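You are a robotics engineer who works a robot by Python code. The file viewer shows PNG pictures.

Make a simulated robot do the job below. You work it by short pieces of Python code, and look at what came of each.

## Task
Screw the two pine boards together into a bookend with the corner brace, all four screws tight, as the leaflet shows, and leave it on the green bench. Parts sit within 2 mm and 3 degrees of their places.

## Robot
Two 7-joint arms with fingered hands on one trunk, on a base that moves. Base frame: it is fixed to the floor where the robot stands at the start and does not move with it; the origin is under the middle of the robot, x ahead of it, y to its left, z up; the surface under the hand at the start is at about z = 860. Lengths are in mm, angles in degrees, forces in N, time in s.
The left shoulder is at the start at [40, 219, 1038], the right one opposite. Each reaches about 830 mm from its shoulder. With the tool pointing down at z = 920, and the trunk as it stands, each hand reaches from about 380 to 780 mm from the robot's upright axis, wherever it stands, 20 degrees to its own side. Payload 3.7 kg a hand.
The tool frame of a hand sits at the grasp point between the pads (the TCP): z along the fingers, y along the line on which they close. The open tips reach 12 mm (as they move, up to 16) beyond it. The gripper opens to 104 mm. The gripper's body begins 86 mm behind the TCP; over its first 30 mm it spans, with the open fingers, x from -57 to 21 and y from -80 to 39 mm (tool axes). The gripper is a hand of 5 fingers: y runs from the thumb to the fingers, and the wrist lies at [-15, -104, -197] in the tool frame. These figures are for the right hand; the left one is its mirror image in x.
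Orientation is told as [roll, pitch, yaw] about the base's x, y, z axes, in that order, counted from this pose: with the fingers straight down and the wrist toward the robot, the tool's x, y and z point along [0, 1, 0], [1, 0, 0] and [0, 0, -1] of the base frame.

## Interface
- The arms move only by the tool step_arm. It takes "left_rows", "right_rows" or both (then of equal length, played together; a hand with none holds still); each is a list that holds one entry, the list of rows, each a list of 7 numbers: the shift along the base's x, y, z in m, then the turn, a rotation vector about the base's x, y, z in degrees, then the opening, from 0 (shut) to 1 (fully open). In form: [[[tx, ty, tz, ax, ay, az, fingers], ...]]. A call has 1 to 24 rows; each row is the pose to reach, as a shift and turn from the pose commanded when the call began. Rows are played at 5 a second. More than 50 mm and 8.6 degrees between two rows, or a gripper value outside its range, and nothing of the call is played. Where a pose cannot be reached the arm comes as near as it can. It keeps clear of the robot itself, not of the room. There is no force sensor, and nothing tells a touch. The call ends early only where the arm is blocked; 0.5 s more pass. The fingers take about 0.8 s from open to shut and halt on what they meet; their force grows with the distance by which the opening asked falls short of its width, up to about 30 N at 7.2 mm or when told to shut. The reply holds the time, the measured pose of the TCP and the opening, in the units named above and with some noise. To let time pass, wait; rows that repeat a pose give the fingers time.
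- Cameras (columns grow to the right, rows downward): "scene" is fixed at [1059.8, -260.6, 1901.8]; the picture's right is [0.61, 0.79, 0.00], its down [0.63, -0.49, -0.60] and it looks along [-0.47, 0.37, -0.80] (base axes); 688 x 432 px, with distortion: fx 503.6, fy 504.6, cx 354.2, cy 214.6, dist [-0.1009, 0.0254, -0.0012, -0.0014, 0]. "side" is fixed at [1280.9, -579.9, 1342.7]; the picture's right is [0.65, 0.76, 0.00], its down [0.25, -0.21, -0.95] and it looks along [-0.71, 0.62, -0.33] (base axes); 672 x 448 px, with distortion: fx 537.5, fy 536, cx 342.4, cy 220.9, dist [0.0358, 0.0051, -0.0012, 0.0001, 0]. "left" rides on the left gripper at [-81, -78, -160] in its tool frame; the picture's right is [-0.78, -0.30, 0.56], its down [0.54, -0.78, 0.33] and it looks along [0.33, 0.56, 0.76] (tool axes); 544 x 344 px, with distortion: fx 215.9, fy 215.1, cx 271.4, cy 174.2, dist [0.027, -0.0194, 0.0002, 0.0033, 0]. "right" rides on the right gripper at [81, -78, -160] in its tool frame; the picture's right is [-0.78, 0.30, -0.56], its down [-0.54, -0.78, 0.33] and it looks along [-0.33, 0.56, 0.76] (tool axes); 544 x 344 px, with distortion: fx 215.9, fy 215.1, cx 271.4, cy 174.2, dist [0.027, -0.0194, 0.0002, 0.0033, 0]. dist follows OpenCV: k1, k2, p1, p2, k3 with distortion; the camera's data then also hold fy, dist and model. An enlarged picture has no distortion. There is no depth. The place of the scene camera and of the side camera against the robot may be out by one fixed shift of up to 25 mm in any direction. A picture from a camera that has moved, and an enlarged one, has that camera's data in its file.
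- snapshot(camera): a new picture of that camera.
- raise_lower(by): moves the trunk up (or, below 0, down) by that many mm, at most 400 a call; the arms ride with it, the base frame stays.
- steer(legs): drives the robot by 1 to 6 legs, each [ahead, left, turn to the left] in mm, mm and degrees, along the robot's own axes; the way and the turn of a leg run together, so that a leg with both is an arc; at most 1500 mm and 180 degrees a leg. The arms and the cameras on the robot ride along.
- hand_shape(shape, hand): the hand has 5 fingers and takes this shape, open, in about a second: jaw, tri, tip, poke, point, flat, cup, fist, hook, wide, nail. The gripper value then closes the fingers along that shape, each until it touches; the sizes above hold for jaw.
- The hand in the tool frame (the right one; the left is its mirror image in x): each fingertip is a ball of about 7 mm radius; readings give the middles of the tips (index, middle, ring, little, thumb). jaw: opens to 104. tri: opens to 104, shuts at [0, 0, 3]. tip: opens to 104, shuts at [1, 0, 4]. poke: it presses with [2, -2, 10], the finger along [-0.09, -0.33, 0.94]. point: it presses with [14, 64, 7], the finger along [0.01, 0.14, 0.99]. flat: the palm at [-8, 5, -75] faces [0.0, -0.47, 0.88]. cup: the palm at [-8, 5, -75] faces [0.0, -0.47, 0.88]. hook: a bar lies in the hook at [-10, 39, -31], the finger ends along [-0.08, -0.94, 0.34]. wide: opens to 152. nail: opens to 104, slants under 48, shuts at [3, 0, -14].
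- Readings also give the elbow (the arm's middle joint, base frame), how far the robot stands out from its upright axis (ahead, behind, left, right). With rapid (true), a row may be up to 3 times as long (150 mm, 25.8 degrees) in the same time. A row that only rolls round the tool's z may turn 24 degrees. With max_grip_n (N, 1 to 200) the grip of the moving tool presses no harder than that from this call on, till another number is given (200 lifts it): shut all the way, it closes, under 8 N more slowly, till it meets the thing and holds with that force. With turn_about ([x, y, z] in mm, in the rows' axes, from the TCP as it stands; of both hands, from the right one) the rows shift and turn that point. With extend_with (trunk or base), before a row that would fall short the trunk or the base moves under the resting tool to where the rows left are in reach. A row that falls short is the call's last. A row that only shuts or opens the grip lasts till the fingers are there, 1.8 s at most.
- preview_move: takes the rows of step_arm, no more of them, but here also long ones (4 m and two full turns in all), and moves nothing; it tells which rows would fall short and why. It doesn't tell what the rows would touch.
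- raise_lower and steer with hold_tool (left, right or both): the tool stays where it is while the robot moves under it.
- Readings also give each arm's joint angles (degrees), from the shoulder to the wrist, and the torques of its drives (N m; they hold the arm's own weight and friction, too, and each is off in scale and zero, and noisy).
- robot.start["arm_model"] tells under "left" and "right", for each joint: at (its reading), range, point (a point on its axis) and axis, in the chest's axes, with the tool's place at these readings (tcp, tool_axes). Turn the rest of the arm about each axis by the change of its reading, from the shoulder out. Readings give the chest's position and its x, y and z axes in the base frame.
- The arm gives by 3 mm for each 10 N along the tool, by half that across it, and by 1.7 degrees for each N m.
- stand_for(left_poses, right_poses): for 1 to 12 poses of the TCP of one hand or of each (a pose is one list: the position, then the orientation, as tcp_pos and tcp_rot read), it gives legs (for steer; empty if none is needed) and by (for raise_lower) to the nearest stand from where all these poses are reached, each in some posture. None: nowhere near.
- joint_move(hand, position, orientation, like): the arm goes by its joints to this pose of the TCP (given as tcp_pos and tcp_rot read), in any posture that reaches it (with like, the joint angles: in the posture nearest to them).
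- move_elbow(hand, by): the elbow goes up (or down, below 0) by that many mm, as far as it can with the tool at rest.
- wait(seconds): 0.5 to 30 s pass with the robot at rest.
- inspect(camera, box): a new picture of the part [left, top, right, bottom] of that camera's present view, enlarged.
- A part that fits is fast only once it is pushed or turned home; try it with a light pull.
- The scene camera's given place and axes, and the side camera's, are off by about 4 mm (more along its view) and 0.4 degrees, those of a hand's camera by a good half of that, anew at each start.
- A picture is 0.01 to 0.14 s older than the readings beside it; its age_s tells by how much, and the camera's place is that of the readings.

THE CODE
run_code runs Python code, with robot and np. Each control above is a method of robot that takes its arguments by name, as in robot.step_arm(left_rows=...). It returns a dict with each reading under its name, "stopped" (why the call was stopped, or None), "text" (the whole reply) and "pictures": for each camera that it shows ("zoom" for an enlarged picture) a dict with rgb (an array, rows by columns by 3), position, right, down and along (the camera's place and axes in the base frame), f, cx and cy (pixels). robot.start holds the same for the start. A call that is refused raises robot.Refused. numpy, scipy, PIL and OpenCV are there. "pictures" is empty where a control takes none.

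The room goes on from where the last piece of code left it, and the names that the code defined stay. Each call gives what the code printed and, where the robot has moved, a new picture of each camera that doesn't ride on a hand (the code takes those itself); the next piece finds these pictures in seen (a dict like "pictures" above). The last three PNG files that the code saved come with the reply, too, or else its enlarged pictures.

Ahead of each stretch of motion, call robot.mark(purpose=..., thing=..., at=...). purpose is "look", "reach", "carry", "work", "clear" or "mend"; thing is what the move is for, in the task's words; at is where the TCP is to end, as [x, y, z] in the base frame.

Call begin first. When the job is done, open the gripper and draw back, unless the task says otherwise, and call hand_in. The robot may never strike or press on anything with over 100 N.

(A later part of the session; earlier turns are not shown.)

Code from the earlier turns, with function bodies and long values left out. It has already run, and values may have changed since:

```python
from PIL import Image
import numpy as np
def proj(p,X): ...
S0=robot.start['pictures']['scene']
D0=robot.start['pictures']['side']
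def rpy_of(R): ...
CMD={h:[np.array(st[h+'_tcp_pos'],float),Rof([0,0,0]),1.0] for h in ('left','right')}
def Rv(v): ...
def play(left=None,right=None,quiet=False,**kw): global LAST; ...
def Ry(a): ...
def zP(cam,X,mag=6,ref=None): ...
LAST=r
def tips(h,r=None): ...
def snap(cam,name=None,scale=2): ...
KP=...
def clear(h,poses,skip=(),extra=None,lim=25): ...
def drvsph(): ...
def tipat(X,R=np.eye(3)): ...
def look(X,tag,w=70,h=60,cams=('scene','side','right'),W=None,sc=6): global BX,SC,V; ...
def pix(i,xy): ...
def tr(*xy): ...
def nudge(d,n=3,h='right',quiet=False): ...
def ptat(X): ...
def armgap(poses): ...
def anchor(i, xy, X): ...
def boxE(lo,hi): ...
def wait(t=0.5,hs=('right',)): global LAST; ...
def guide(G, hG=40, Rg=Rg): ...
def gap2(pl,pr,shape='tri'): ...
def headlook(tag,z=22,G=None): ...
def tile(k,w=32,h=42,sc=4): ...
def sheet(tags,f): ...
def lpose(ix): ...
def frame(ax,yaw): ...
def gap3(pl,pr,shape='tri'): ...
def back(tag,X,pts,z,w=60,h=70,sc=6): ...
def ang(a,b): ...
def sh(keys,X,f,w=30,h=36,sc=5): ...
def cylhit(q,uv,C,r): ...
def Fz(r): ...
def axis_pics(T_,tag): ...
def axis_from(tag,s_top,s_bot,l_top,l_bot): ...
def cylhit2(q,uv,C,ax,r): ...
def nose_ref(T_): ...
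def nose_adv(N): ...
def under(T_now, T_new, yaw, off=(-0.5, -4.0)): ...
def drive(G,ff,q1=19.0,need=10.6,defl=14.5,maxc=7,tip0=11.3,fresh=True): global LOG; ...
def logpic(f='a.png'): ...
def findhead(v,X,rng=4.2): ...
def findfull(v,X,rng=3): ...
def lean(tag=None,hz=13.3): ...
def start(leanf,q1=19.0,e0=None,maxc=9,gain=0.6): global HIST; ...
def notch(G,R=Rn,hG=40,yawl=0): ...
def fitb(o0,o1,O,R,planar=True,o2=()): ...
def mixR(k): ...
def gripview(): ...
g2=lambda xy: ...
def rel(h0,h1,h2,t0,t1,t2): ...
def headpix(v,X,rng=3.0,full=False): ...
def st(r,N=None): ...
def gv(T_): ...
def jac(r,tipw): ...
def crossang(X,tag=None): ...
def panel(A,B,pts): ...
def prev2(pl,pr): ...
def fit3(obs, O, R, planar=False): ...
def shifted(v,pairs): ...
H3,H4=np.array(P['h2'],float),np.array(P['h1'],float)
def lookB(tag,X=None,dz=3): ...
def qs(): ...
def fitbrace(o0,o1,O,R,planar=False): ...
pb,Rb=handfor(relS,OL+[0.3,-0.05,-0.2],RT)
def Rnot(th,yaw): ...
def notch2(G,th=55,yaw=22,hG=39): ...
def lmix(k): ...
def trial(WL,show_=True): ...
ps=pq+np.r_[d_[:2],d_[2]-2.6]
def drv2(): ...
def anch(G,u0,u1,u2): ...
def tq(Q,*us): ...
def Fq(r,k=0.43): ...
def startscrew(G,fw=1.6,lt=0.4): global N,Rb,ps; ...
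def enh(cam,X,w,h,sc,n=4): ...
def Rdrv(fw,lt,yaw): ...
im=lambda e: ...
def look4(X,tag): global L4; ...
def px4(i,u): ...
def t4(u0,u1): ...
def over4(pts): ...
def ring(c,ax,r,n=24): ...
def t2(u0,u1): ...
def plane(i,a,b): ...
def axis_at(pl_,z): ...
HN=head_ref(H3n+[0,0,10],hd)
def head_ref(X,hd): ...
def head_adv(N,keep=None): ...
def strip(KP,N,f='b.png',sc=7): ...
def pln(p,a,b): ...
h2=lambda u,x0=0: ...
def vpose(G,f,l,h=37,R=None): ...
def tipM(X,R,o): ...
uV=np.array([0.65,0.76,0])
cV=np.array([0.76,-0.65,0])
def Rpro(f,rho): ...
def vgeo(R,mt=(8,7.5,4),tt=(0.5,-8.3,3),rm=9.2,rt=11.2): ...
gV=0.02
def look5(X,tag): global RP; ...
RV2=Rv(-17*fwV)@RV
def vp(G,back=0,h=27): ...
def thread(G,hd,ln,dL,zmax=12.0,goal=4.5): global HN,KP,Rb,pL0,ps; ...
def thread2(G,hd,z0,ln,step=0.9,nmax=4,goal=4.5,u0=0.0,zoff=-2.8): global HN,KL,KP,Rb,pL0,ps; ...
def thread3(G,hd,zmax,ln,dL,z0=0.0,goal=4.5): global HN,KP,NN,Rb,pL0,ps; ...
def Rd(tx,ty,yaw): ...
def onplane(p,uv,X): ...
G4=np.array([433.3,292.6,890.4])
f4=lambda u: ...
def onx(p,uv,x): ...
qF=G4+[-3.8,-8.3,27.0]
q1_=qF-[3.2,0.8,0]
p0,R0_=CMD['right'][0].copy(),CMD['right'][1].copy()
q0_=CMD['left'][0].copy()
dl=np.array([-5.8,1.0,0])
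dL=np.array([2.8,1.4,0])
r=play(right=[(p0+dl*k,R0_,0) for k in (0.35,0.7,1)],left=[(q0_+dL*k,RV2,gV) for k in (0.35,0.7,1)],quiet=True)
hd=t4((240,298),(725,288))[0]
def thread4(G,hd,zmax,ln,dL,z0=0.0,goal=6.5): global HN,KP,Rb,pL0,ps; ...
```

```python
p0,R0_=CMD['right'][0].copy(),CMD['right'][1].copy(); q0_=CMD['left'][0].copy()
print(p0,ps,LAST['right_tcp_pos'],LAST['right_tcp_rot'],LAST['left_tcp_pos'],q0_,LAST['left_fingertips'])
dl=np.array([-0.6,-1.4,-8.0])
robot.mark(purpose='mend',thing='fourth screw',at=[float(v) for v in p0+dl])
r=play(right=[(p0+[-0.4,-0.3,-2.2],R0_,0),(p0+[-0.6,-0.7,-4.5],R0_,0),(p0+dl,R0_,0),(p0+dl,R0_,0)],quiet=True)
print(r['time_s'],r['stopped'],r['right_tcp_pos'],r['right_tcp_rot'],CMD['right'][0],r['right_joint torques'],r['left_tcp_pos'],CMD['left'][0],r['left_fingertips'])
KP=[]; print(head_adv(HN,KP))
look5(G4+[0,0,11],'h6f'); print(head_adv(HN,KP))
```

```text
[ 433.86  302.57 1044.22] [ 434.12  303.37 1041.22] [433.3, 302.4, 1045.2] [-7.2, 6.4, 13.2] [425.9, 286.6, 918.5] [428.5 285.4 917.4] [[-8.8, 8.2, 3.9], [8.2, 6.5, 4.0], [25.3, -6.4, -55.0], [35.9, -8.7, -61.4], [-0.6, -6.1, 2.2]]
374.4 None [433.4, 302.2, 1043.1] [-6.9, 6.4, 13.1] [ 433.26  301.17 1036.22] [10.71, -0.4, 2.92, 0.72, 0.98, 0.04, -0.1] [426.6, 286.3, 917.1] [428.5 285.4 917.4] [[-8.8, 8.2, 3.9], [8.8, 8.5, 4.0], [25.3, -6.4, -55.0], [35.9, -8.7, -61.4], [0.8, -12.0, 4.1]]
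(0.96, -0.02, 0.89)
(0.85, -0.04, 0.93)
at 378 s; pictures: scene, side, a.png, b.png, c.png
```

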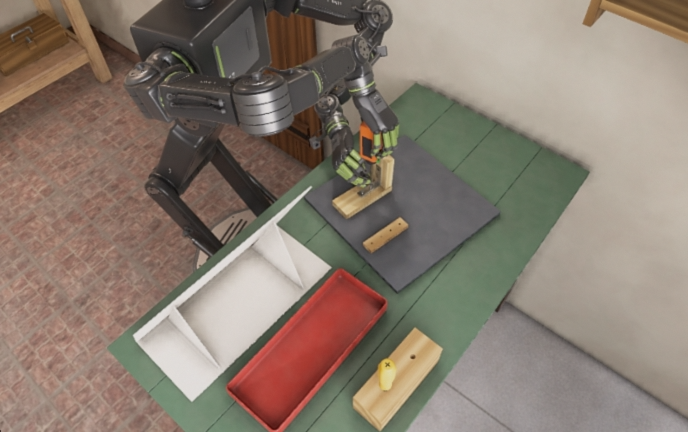

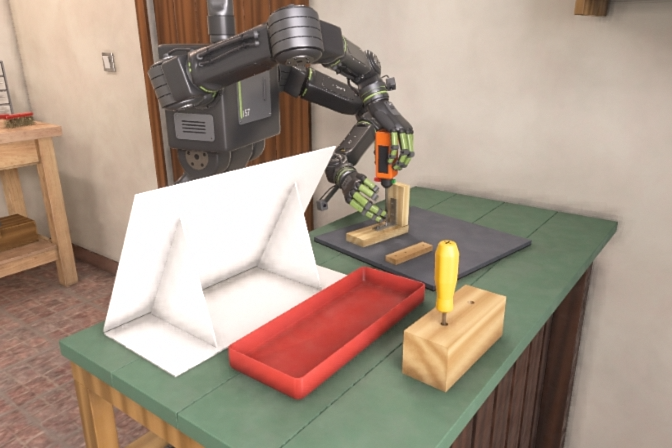

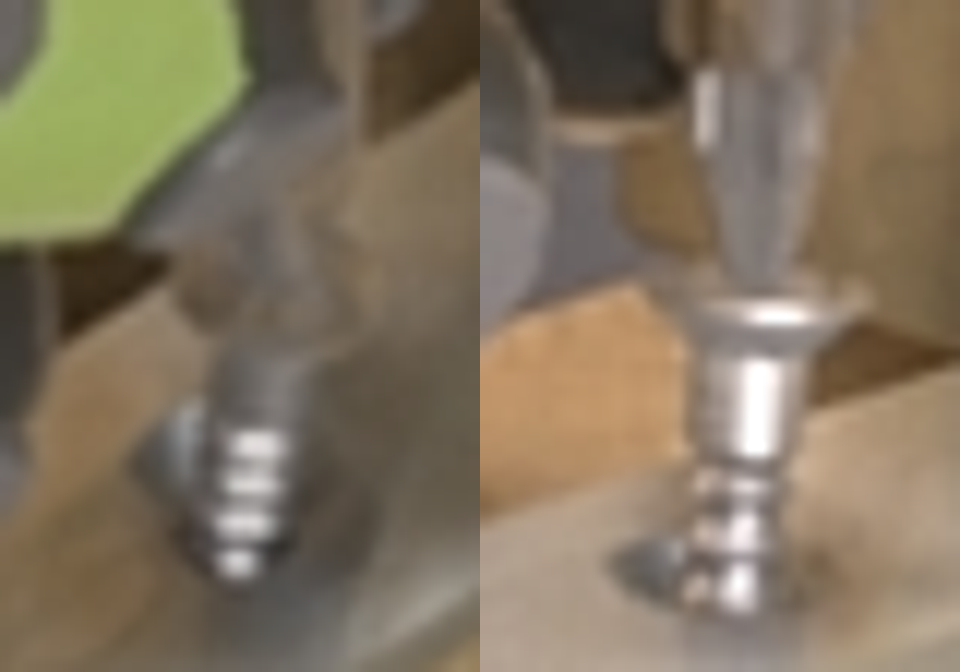

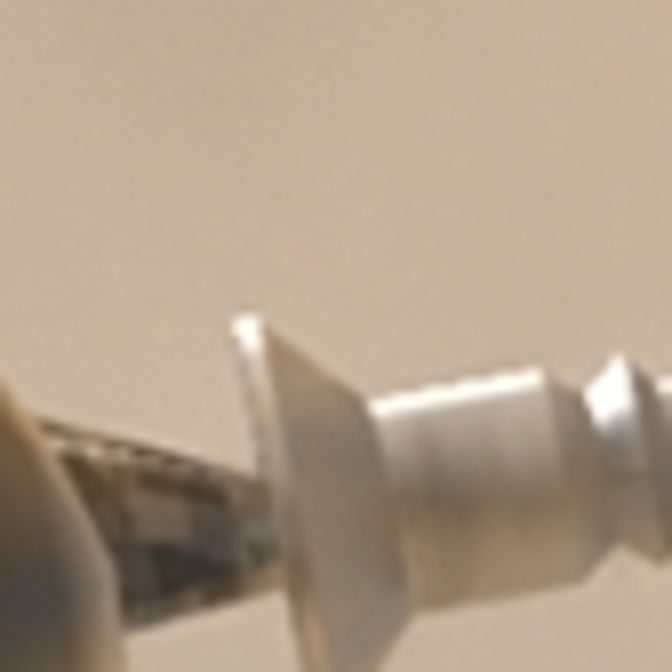

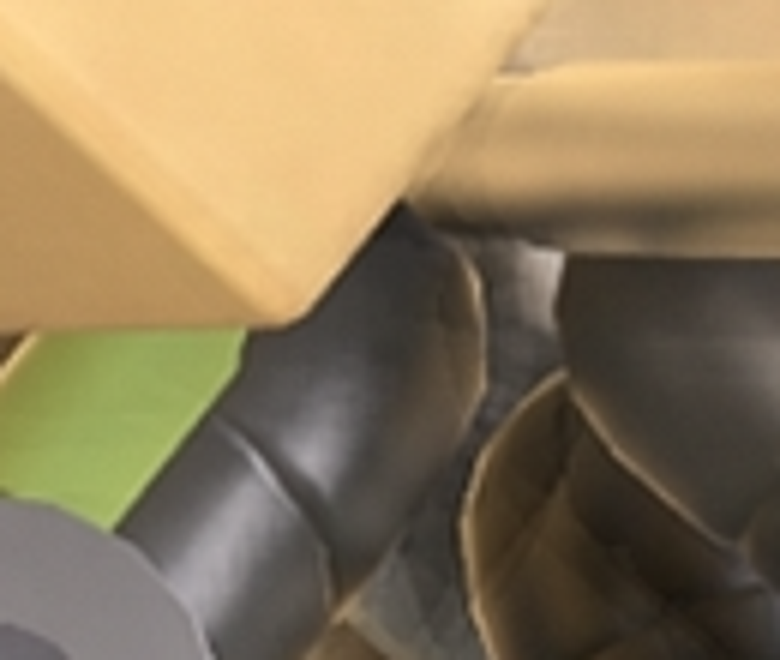

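```python
def steerbite(z1,first,du0=0.3,dz0=0.65,nmax=6,zfree=-7.0):
    global KP,ps,Rb,pL0
    KP=[]; ps,Rb=CMD['right'][0].copy(),CMD['right'][1].copy(); pL0,RL0=CMD['left'][0].copy(),CMD['left'][1].copy()
    dR=np.zeros(3); dLl=np.zeros(3); z=0; zn=z1; ok=False; adv=0; sR,sL=np.array(first[0],float),np.array(first[1],float); prevdz=0
    for k in range(nmax):
        r=play(right=[(ps+dR+0.6*sR+[0,0,-(0.3*z+0.7*zn)],Rb,0),(ps+dR+sR+[0,0,-zn],Rb,0)],left=[(pL0+dLl+0.6*sL,RL0,gV),(pL0+dLl+sL,RL0,gV)],quiet=True)
        dR=dR+sR; dLl=dLl+sL; z=zn
        du,dz,sc=head_adv(HN,KP); print(r['time_s'],'q1',r['right_joint torques'][0],'du,dz,score',du,dz,sc,'z',round(z,1),r['right_tcp_pos'],r['right_tcp_rot'],r['left_tcp_pos'])
        eu=du-du0
        if sc>0.66 and abs(eu)<0.9 and dz>2.6:
            ok=True; adv=dz; break
        if sc<=0.66 or abs(eu)>2.0: break
        ec=(dz-dz0)/0.33
        sc_=np.clip(-0.6*ec,-0.7,0.8) if dz<1.3 else 0.0; su=np.clip(-0.8*eu,-0.9,0.9)
        sR=sc_*cV+su*uV; sL=sc_*cV+0.6*su*uV
        zn=z+(1.2 if (abs(ec)<0.8 or dz>=1.3) and z<z1+3 else 0)
    zz=zfree+(adv+0.9+1.9 if ok else 0.8)
    r=play(right=[(ps+dR+[0,0.8,-(z+zz)/2+1],Rb,0),(ps+dR+[0,1.6,-zz],Rb,0)],quiet=True)
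    print(r['time_s'],'q1',r['right_joint torques'][0],head_adv(HN,KP),ok)
    return ok
robot.mark(purpose='work',thing='fourth screw',at=[float(v) for v in CMD['right'][0]+[0,0,-6]])
ok=steerbite(3.2,(1.0*cV-0.4*uV+[0,-0.7,0],0.7*cV-0.4*uV))
look5(G4+[0,0,8],'h6g'); strip(KP,HN)
```

```text
379.0 q1 7.53 du,dz,score 0.7 0.01 0.91 z 3.2 [433.3, 301.9, 1043.7] [-6.9, 6.0, 13.2] [426.1, 286.4, 918.2]
380.0 q1 8.06 du,dz,score 0.67 0.02 0.92 z 3.2 [433.4, 302.1, 1043.5] [-6.9, 6.3, 13.1] [426.6, 286.8, 918.2]
381.3 q1 8.86 du,dz,score 0.73 0.26 0.88 z 3.2 [434.5, 301.3, 1042.7] [-6.7, 6.4, 13.2] [426.4, 282.7, 917.6]
382.6 q1 8.4 du,dz,score 1.06 0.46 0.9 z 3.2 [434.4, 299.8, 1042.2] [-6.7, 6.3, 13.1] [426.9, 282.8, 917.9]
383.9 q1 7.17 du,dz,score 1.09 0.8 0.86 z 4.4 [434.2, 299.6, 1042.0] [-6.8, 6.1, 13.2] [427.1, 283.8, 918.6]
385.3 q1 6.51 du,dz,score 1.37 1.02 0.8 z 5.6 [433.8, 298.0, 1042.6] [-6.7, 5.9, 13.1] [427.7, 284.1, 918.2]
386.6 q1 15.33 (1.24, 0.92, 0.84) False
at 387 s; pictures: scene, side, a.png, c.png, b.png
```

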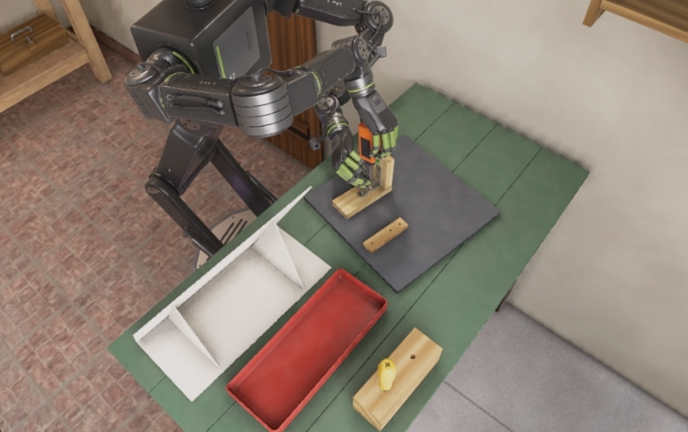

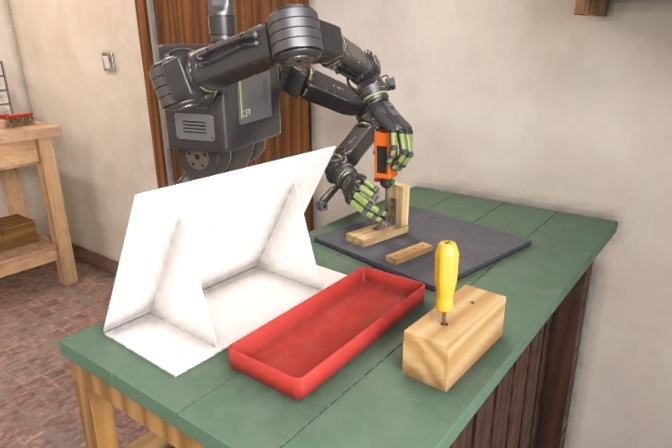

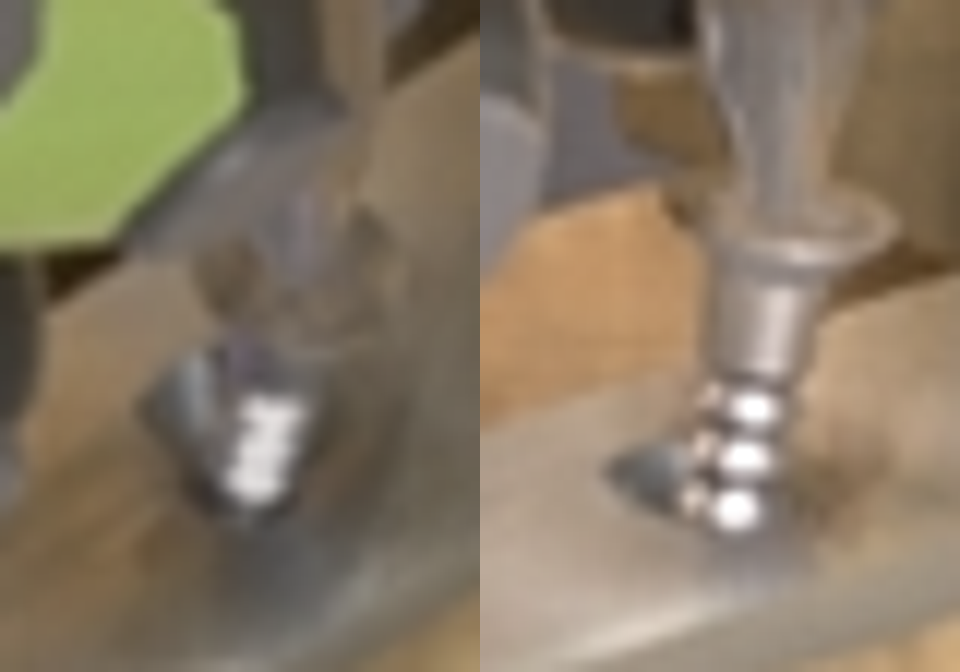

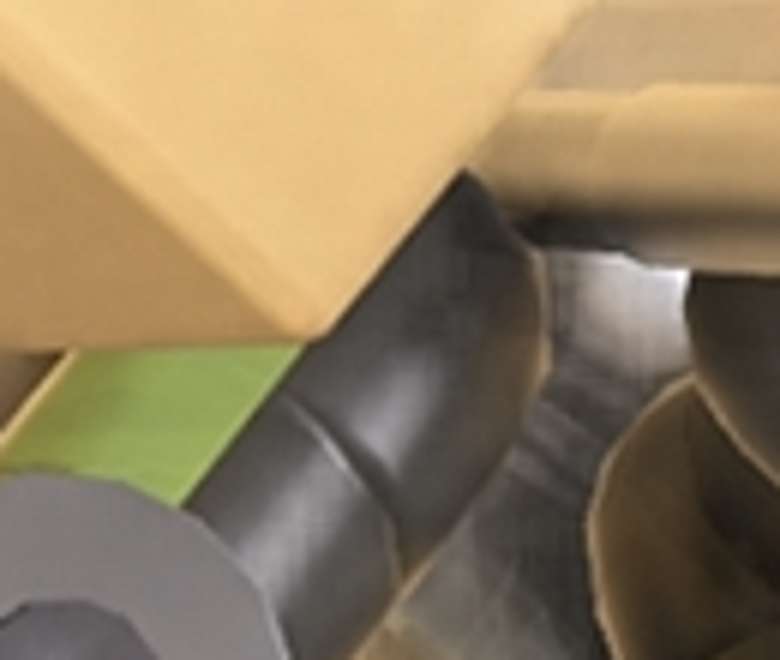

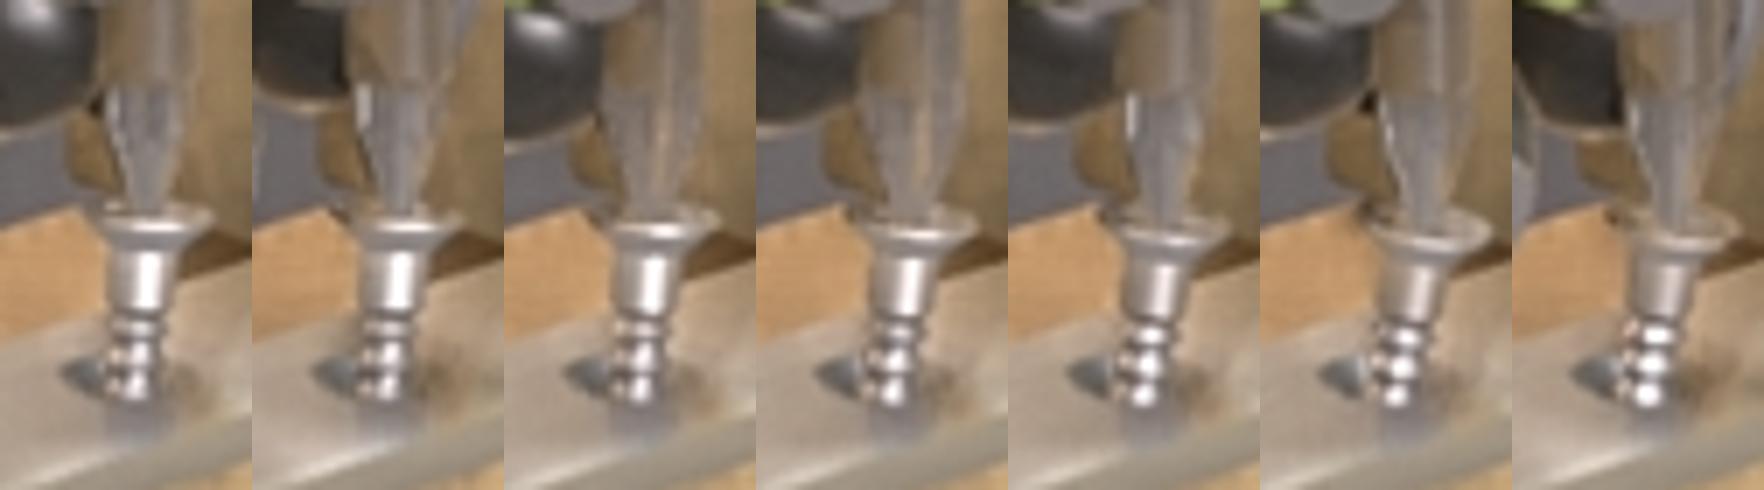

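```python
print(LAST['right_tcp_pos'],LAST['right_tcp_rot'],CMD['right'][0],LAST['right_fingertips'])
print(LAST['left_tcp_pos'],LAST['left_tcp_rot'],CMD['left'][0],LAST['left_fingertips'])
hd=t4((295,270),(778,215))[0]; an=t4((255,415),(728,477))[0]; print(hd-G4,an-G4,hd-an); print(tips('left')[[1,4]]-G4)
look4(G4+[0,0,9],'h6h')
PL=zP('left',G4+[0,-13,8],6); Image.fromarray(PL['rgb'][40:310,170:370]).resize((800,1080),Image.BICUBIC).save('c.png')
```

```text
[432.8, 298.9, 1044.3] [-7.2, 6.5, 13.2] [ 434.14  297.9  1042.42] [[7.4, 23.4, 4.4], [-10.9, 25.0, 3.2], [-27.7, 26.5, 0.1], [-42.7, 20.8, -11.9], [-3.9, -26.1, 3.7]]
[429.1, 285.1, 916.9] [62.0, -17.2, -61.9] [429.72 282.09 917.4 ] [[-8.8, 8.2, 3.9], [8.8, 8.5, 4.0], [25.3, -6.4, -55.0], [35.9, -8.7, -61.4], [0.0, -9.6, 3.6]]
[ 1.35  0.69 12.74] [-0.63  0.73  2.85] [ 1.97 -0.04  9.89]
[[ 5.56 -9.52 34.64]
 [-5.48  1.65 22.05]]
at 387 s; pictures: a.png, b.png, c.png
```

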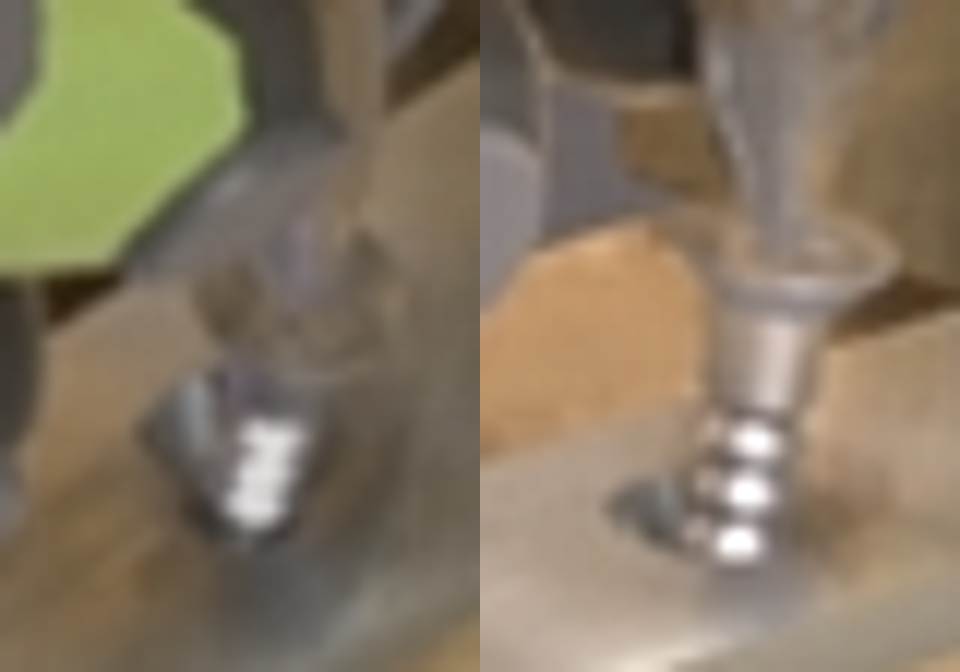

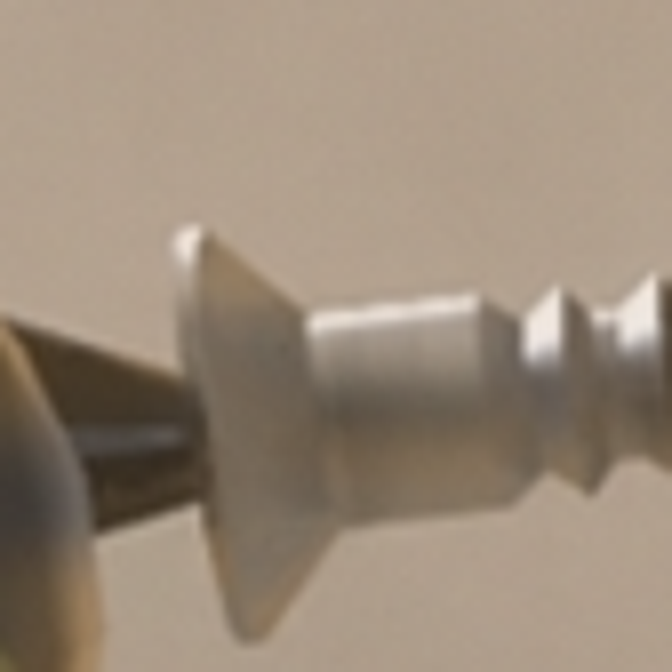

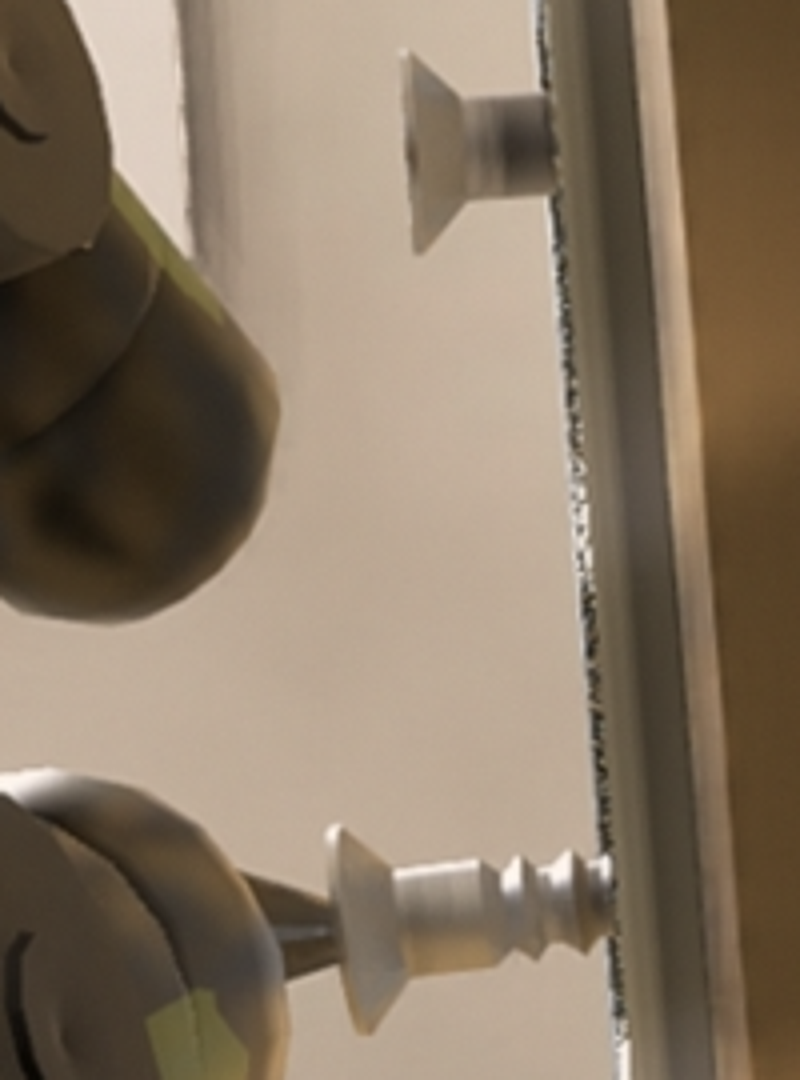

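```python
G4=np.array([433.0,293.0,890.4]); G3=G4-(H4-H3)
p0,R0_=CMD['right'][0].copy(),CMD['right'][1].copy(); q0_=CMD['left'][0].copy()
pm=np.array(LAST['right_tcp_pos']); tipm=G4+[1.9,0.6,12.3]; lev=pm-tipm
Rt=Rv(np.array([-1.7,3.0,0]))
def stepR(k,dz): 
    Rk=Rv(k*np.array([-1.7,3.0,0])); return (p0+Rk@lev-lev+k*np.array([-1.9,-1.3,0])+[0,0,dz],Rk@R0_,0)
rowsR=[stepR(0.35,0),stepR(0.7,0),stepR(1,-0.8),stepR(1,-3.2),stepR(1,-3.2)]
dL=np.array([-0.8,2.0,0])
robot.mark(purpose='mend',thing='fourth screw',at=[float(v) for v in rowsR[-1][0]])
r=play(right=rowsR,left=[(q0_+dL*k,RV2,gV) for k in (0.4,0.8,1,1,1)],quiet=True)
print(r['time_s'],r['stopped'],r['right_tcp_pos'],r['right_tcp_rot'],CMD['right'][0],rpy_of(CMD['right'][1]),r['right_joint torques'],r['left_tcp_pos'],CMD['left'][0],r['left_fingertips'])
look5(G4+[0,0,11],'h6i')
```

```text
388.1 None [439.5, 301.6, 1043.3] [-7.8, 9.8, 13.0] [ 439.65  300.8  1038.92] [-8.22 10.34 13.11] [13.53, -0.84, 5.28, -0.36, 0.61, -0.06, -0.07] [425.8, 283.1, 918.8] [428.92 284.09 917.4 ] [[-8.8, 8.2, 3.9], [8.8, 8.5, 4.0], [25.3, -6.4, -55.0], [35.9, -8.7, -61.4], [-1.2, -8.8, 2.7]]
at 388 s; pictures: scene, side, a.png, b.png, c.png
```

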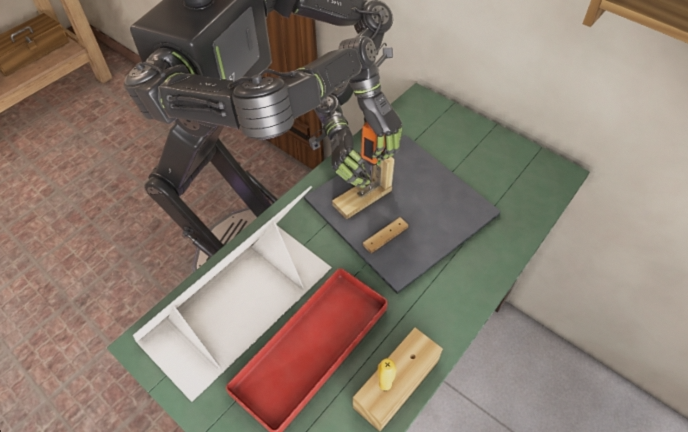

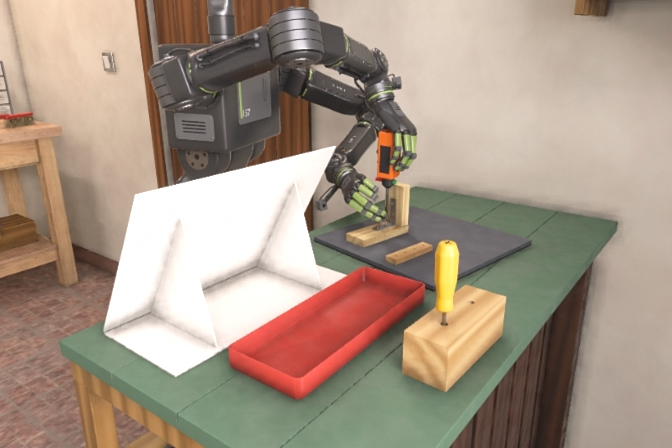

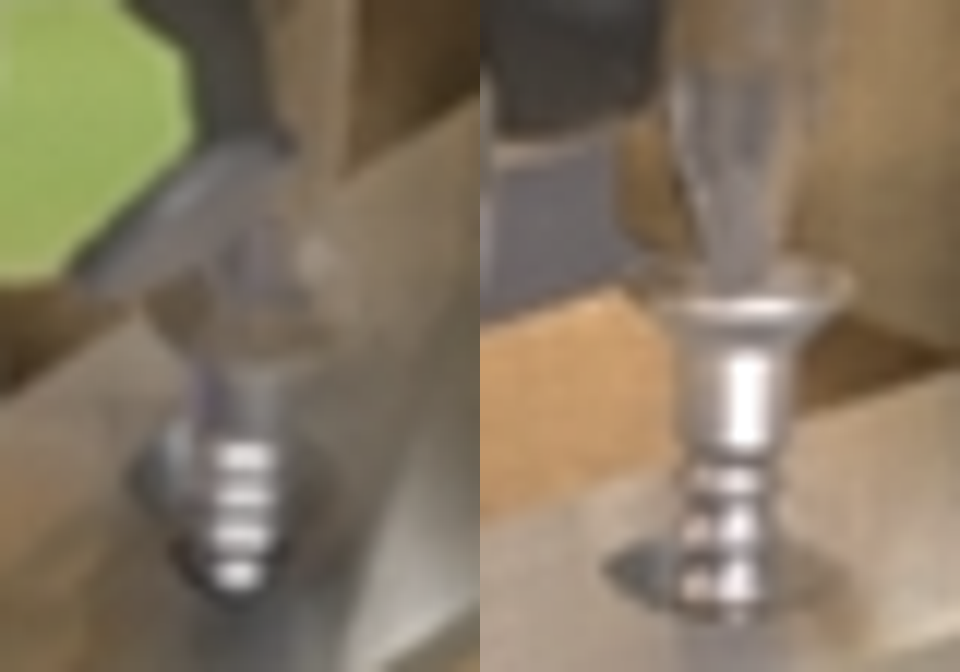

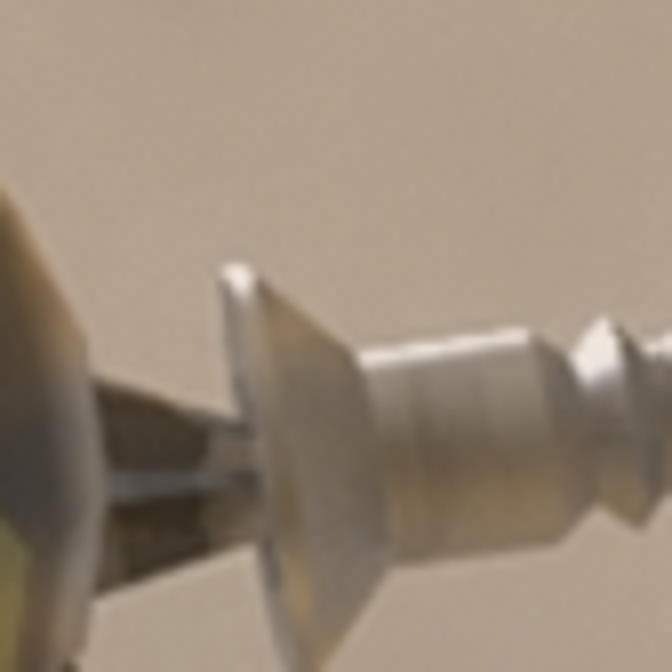

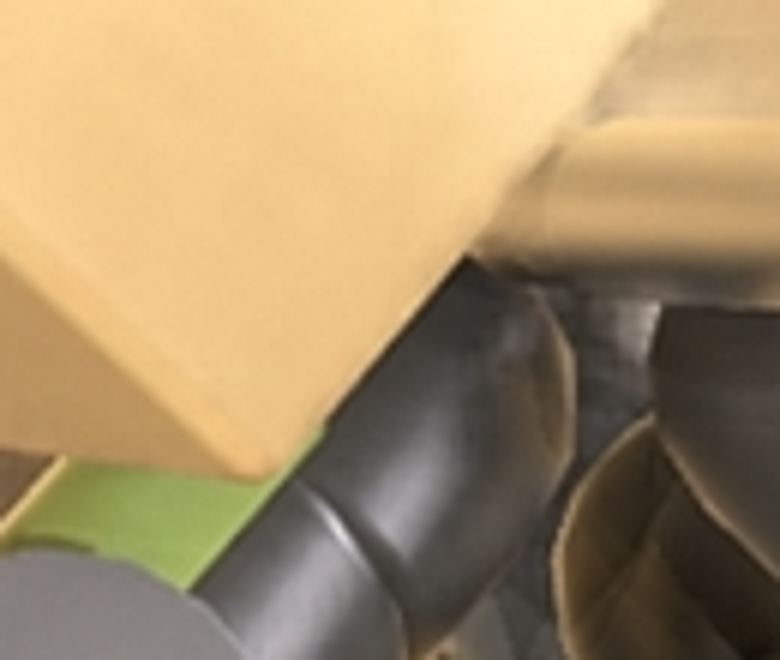

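```python
import inspect as _i
print(CMD['right'][0], rpy_of(CMD['right'][1]), CMD['right'][2]); print(CMD['left'][0], rpy_of(CMD['left'][1]), CMD['left'][2])
print(G4, list(LAST.keys()))
look5(G4+np.array([0,0,10]),'i0')
```

```text
[ 439.65  300.8  1038.92] [-8.22 10.34 13.11] 0
[428.92 284.09 917.4 ] [ 62. -17. -62.] 0.02
[433.  293.  890.4] ['stopped', 'text', 'time_s', 'left_tcp_pos', 'left_tcp_rot', 'left_width', 'left_shape', 'left_fingertips', 'left_joint angles', 'left_joint torques', 'left_elbow', 'right_tcp_pos', 'right_tcp_rot', 'right_width', 'right_shape', 'right_fingertips', 'right_joint angles', 'right_joint torques', 'right_elbow', "left joints allow a turn about the tool's z of", "right joints allow a turn about the tool's z of", 'trunk travel left (down, up)', 'robot x, y, heading', 'stands out', 'chest position', 'chest axes', 'pictures']
at 388 s; pictures: a.png, b.png, c.png
```

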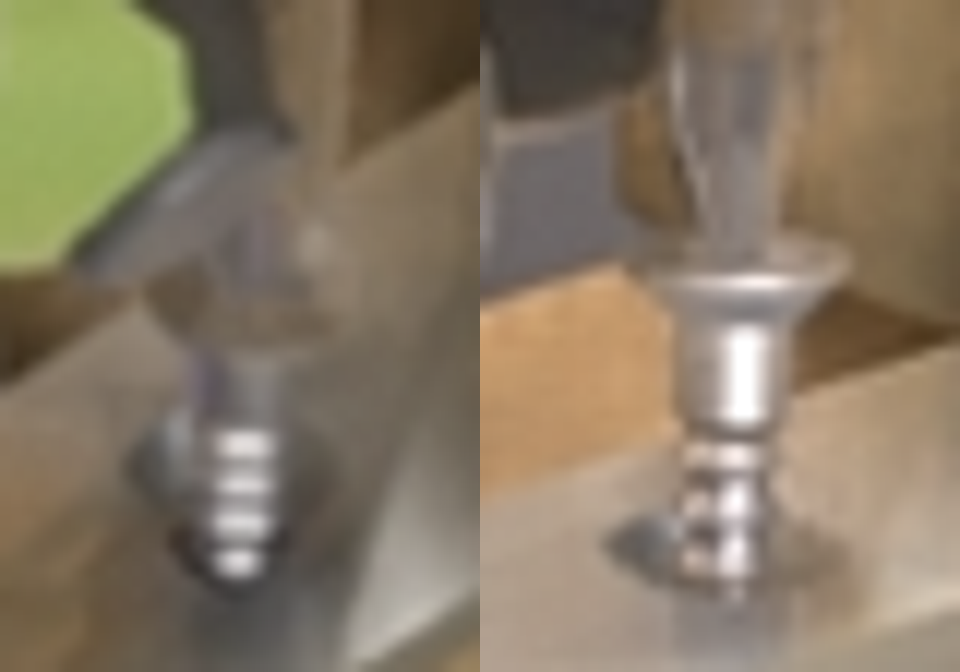

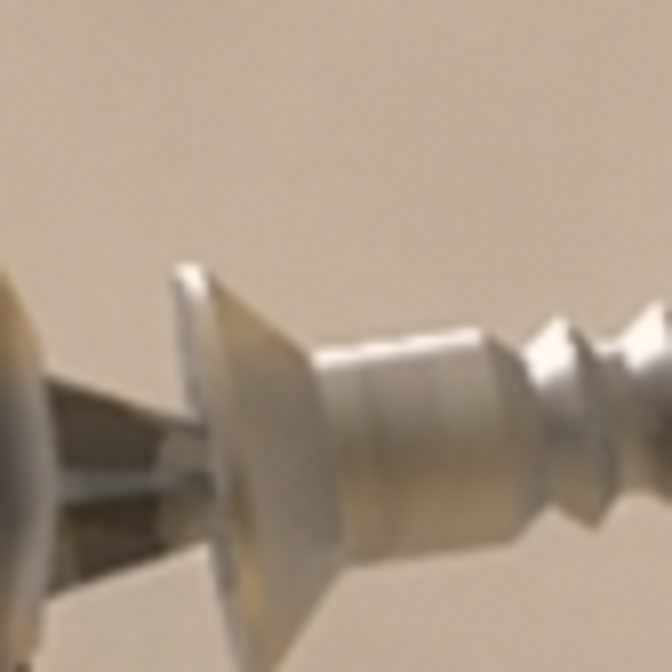

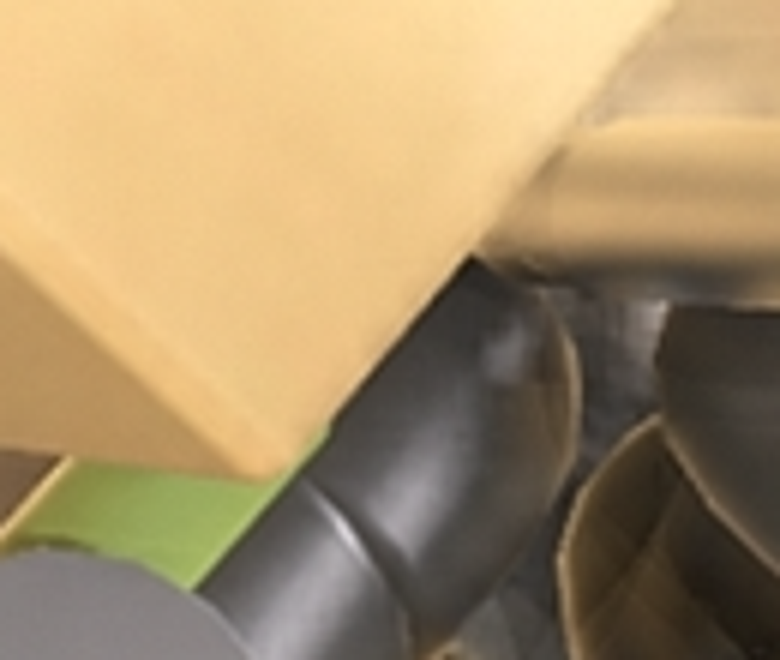

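```python
X=G4+np.array([0,0,60])
p=robot.inspect(camera='side',box=[int(v) for v in (lambda u:[u[0]-70,u[1]-70,u[0]+70,u[1]+50])(proj(D0,X))])['pictures']['zoom']
Image.fromarray(p['rgb']).save('a.png')
p=robot.inspect(camera='scene',box=[int(v) for v in (lambda u:[u[0]-70,u[1]-60,u[0]+70,u[1]+60])(proj(S0,X))])['pictures']['zoom']
Image.fromarray(p['rgb']).save('b.png')
p=snap('left'); Image.fromarray(p['rgb']).resize((1088,688),Image.BICUBIC).save('c.png')
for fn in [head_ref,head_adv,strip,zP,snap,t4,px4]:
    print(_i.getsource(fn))
print(LAST['text'])
```

```text
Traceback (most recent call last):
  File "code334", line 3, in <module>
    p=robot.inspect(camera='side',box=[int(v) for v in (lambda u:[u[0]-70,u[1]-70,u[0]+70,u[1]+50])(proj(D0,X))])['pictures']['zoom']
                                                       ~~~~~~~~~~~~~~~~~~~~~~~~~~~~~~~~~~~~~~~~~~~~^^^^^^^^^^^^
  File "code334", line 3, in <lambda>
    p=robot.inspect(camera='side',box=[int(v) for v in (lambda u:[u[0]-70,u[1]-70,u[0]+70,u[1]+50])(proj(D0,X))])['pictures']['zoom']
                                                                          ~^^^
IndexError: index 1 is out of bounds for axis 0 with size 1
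at 388 s; pictures: none, as the robot has not moved
```

```python
X=G4+np.array([0,0,60])
u=proj(D0,X)[0]; p=robot.inspect(camera='side',box=[int(u[0]-70),int(u[1]-70),int(u[0]+70),int(u[1]+50)])['pictures']['zoom']
Image.fromarray(p['rgb']).save('a.png')
u=proj(S0,X)[0]; p=robot.inspect(camera='scene',box=[int(u[0]-70),int(u[1]-60),int(u[0]+70),int(u[1]+60)])['pictures']['zoom']
Image.fromarray(p['rgb']).save('b.png')
p=snap('left'); Image.fromarray(p['rgb']).resize((1088,688),Image.BICUBIC).save('c.png')
print(LAST['text'])
```

```text
time_s: 388.1
left_tcp_pos: [425.8, 283.1, 918.8]
left_tcp_rot: [61.9, -17.1, -61.9]
left_width: 2.2
left_shape: tri
left_fingertips: [[-8.8, 8.2, 3.9], [8.8, 8.5, 4.0], [25.3, -6.4, -55.0], [35.9, -8.7, -61.4], [-1.2, -8.8, 2.7]]
left_joint angles: [66.0, 32.7, -114.9, 117.7, -41.5, -50.9, 49.5]
left_joint torques: [8.46, 0.87, 5.72, 1.8, -0.7, -0.83, -0.09]
left_elbow: [99.6, 564.1, 1104.4]
right_tcp_pos: [439.5, 301.6, 1043.3]
right_tcp_rot: [-7.8, 9.8, 13.0]
right_width: 30.6
right_shape: jaw
right_fingertips: [[7.4, 23.4, 4.4], [-10.9, 25.0, 3.2], [-27.7, 26.5, 0.1], [-42.7, 20.8, -11.9], [-5.3, -27.3, 3.0]]
right_joint angles: [107.9, 12.5, -104.7, 99.9, -100.2, 88.6, -80.9]
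right_joint torques: [13.53, -0.84, 5.28, -0.36, 0.61, -0.06, -0.07]
right_elbow: [454.2, 25.5, 1317.9]
left joints allow a turn about the tool's z of: [100.0, -160.0]
right joints allow a turn about the tool's z of: [90.0, -70.0]
trunk travel left (down, up): [-463.0, 8.0]
robot x, y, heading: [28.0, 95.2, 28.7]
stands out: [524.0, 294.0, 448.0, 327.0]
chest position: [30.5, 98.9, 1226.7]
chest axes: [[0.8772, 0.4802, -0.0025], [-0.4802, 0.8772, -0.0004], [0.0019, 0.0016, 1.0]]
at 388 s; pictures: a.png, b.png, c.png
```

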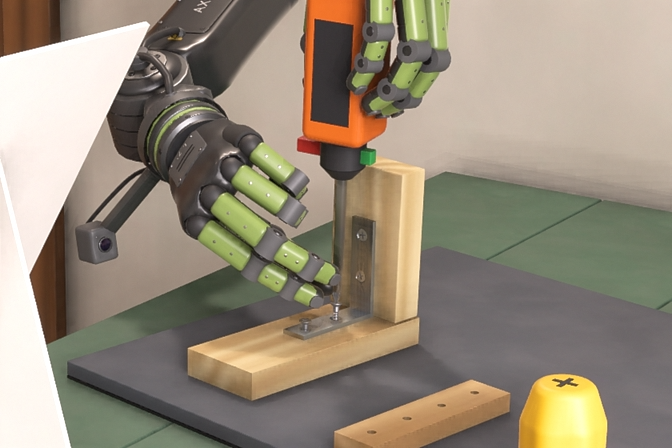

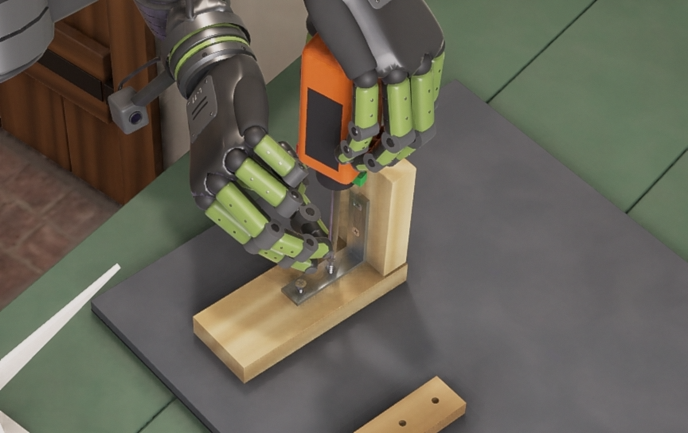

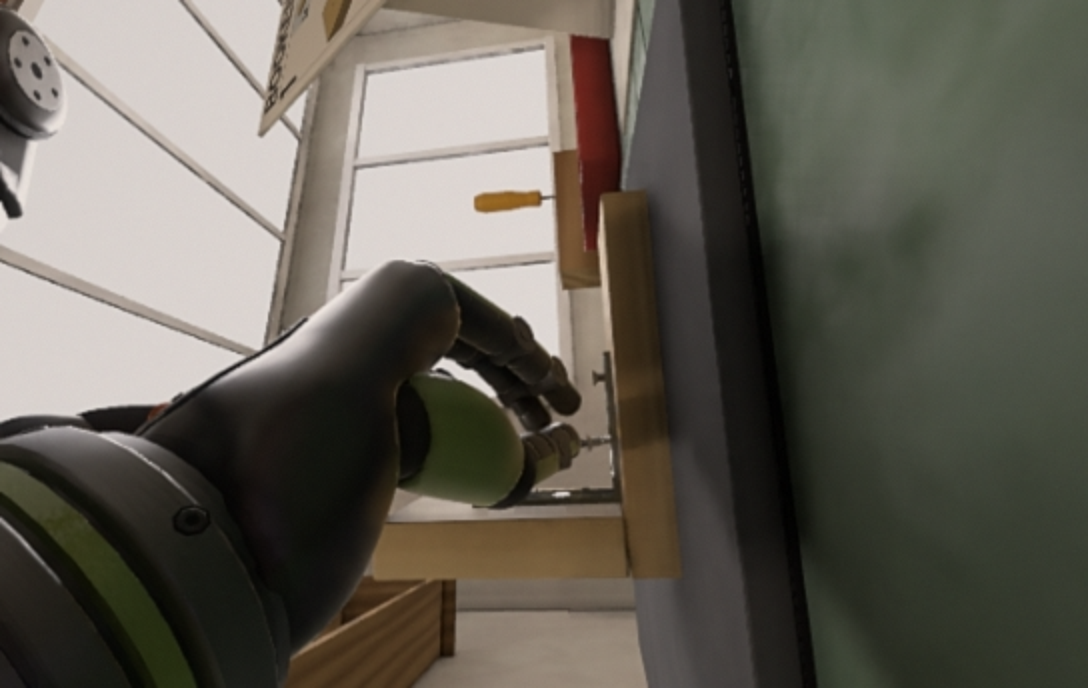

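```python
robot.mark(purpose='work',thing='fourth screw: seat the bit',at=list(CMD['right'][0]+[1.3,-1.2,-1.0]))
ps,Rb=CMD['right'][0].copy(),CMD['right'][1].copy(); pL0,RL0=CMD['left'][0].copy(),CMD['left'][1].copy()
d=np.array([1.3,-1.2,0])
r=play(right=[(ps+0.6*d+[0,0,-0.3],Rb,0),(ps+d+[0,0,-0.9],Rb,0)],left=[(pL0+0.6*d,RL0,gV),(pL0+d,RL0,gV)],quiet=True)
print(r['time_s'],'q1',r['right_joint torques'][0],r['right_tcp_pos'],r['right_tcp_rot'],r['left_tcp_pos'])
look4(G4+np.array([0,0,10]),'i1')
```

```text
389.0 q1 12.54 [440.1, 302.1, 1044.0] [-7.8, 9.9, 13.1] [429.0, 284.0, 917.0]
at 390 s; pictures: scene, side, a.png, b.png, c.png
```

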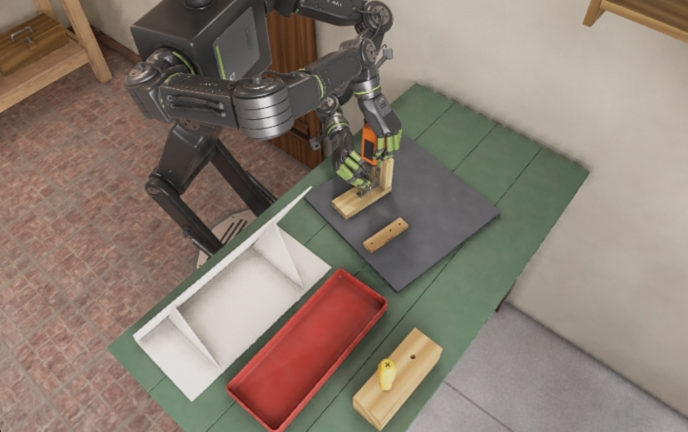

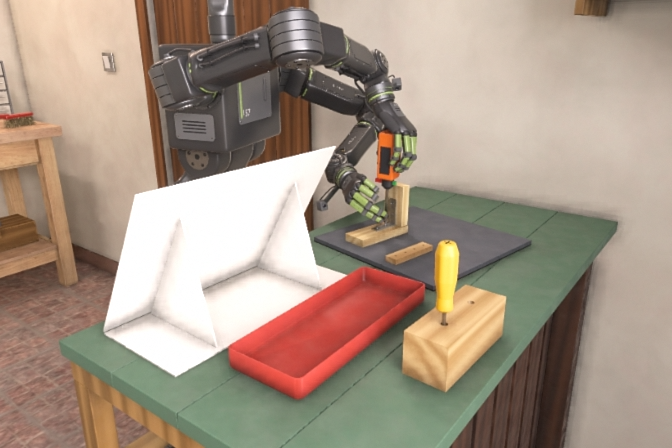

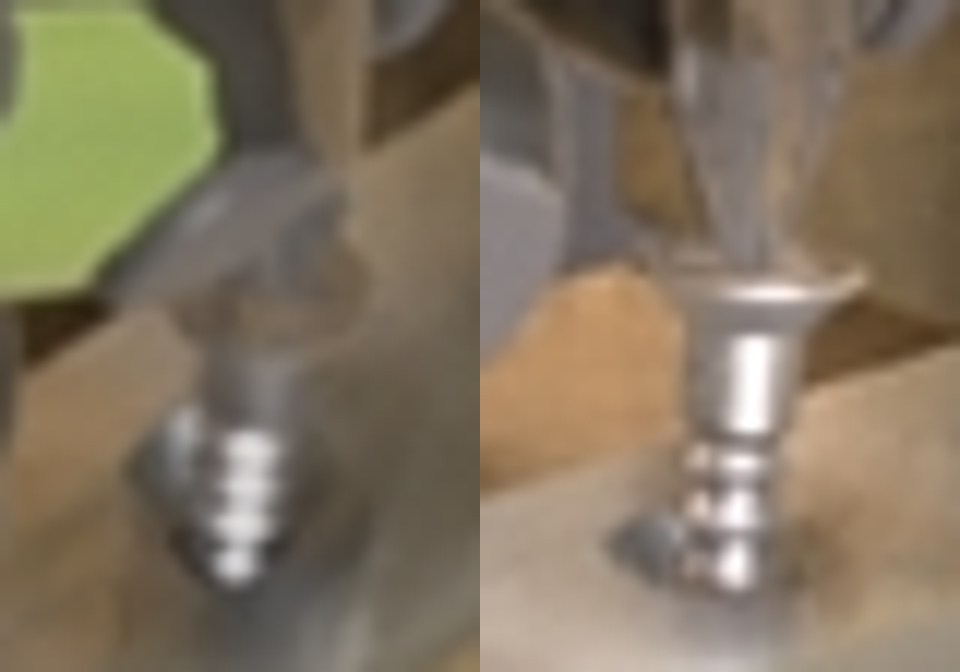

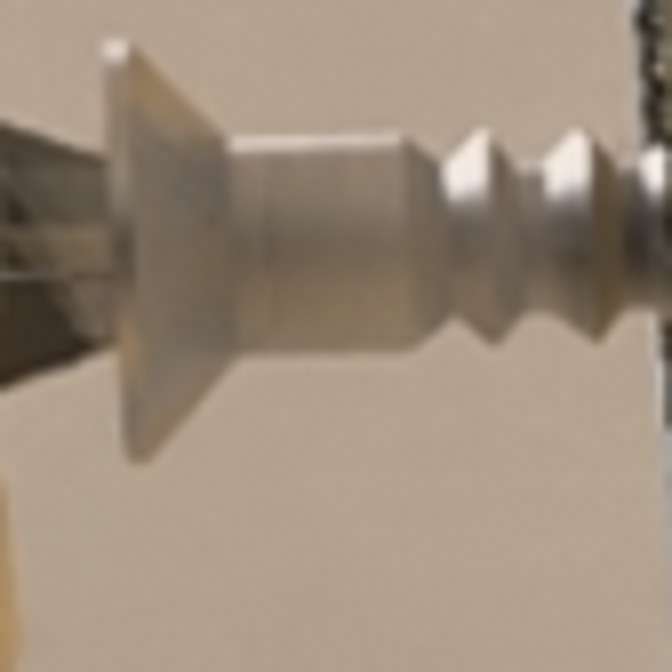

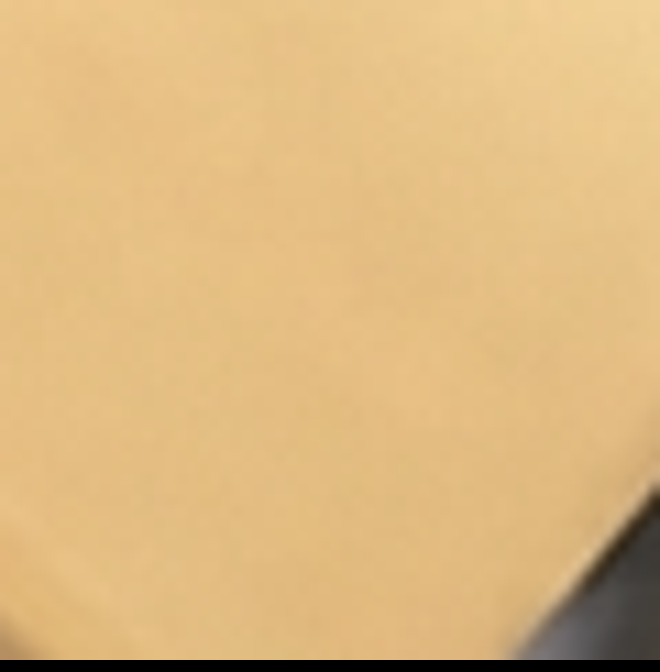

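```python
look5(G4+np.array([0,0,10]),'i2')
p=zP('left',G4+[0,0,12],4); Image.fromarray(p['rgb']).resize((1088,688),Image.BICUBIC).save('b.png')
r=robot.snapshot(camera='side'); print({k:v for k,v in r.items() if k in('time_s','right_joint torques','right_tcp_pos','left_tcp_pos','right_tcp_rot')})
```

```text
{}
at 390 s; pictures: a.png, c.png, b.png
```

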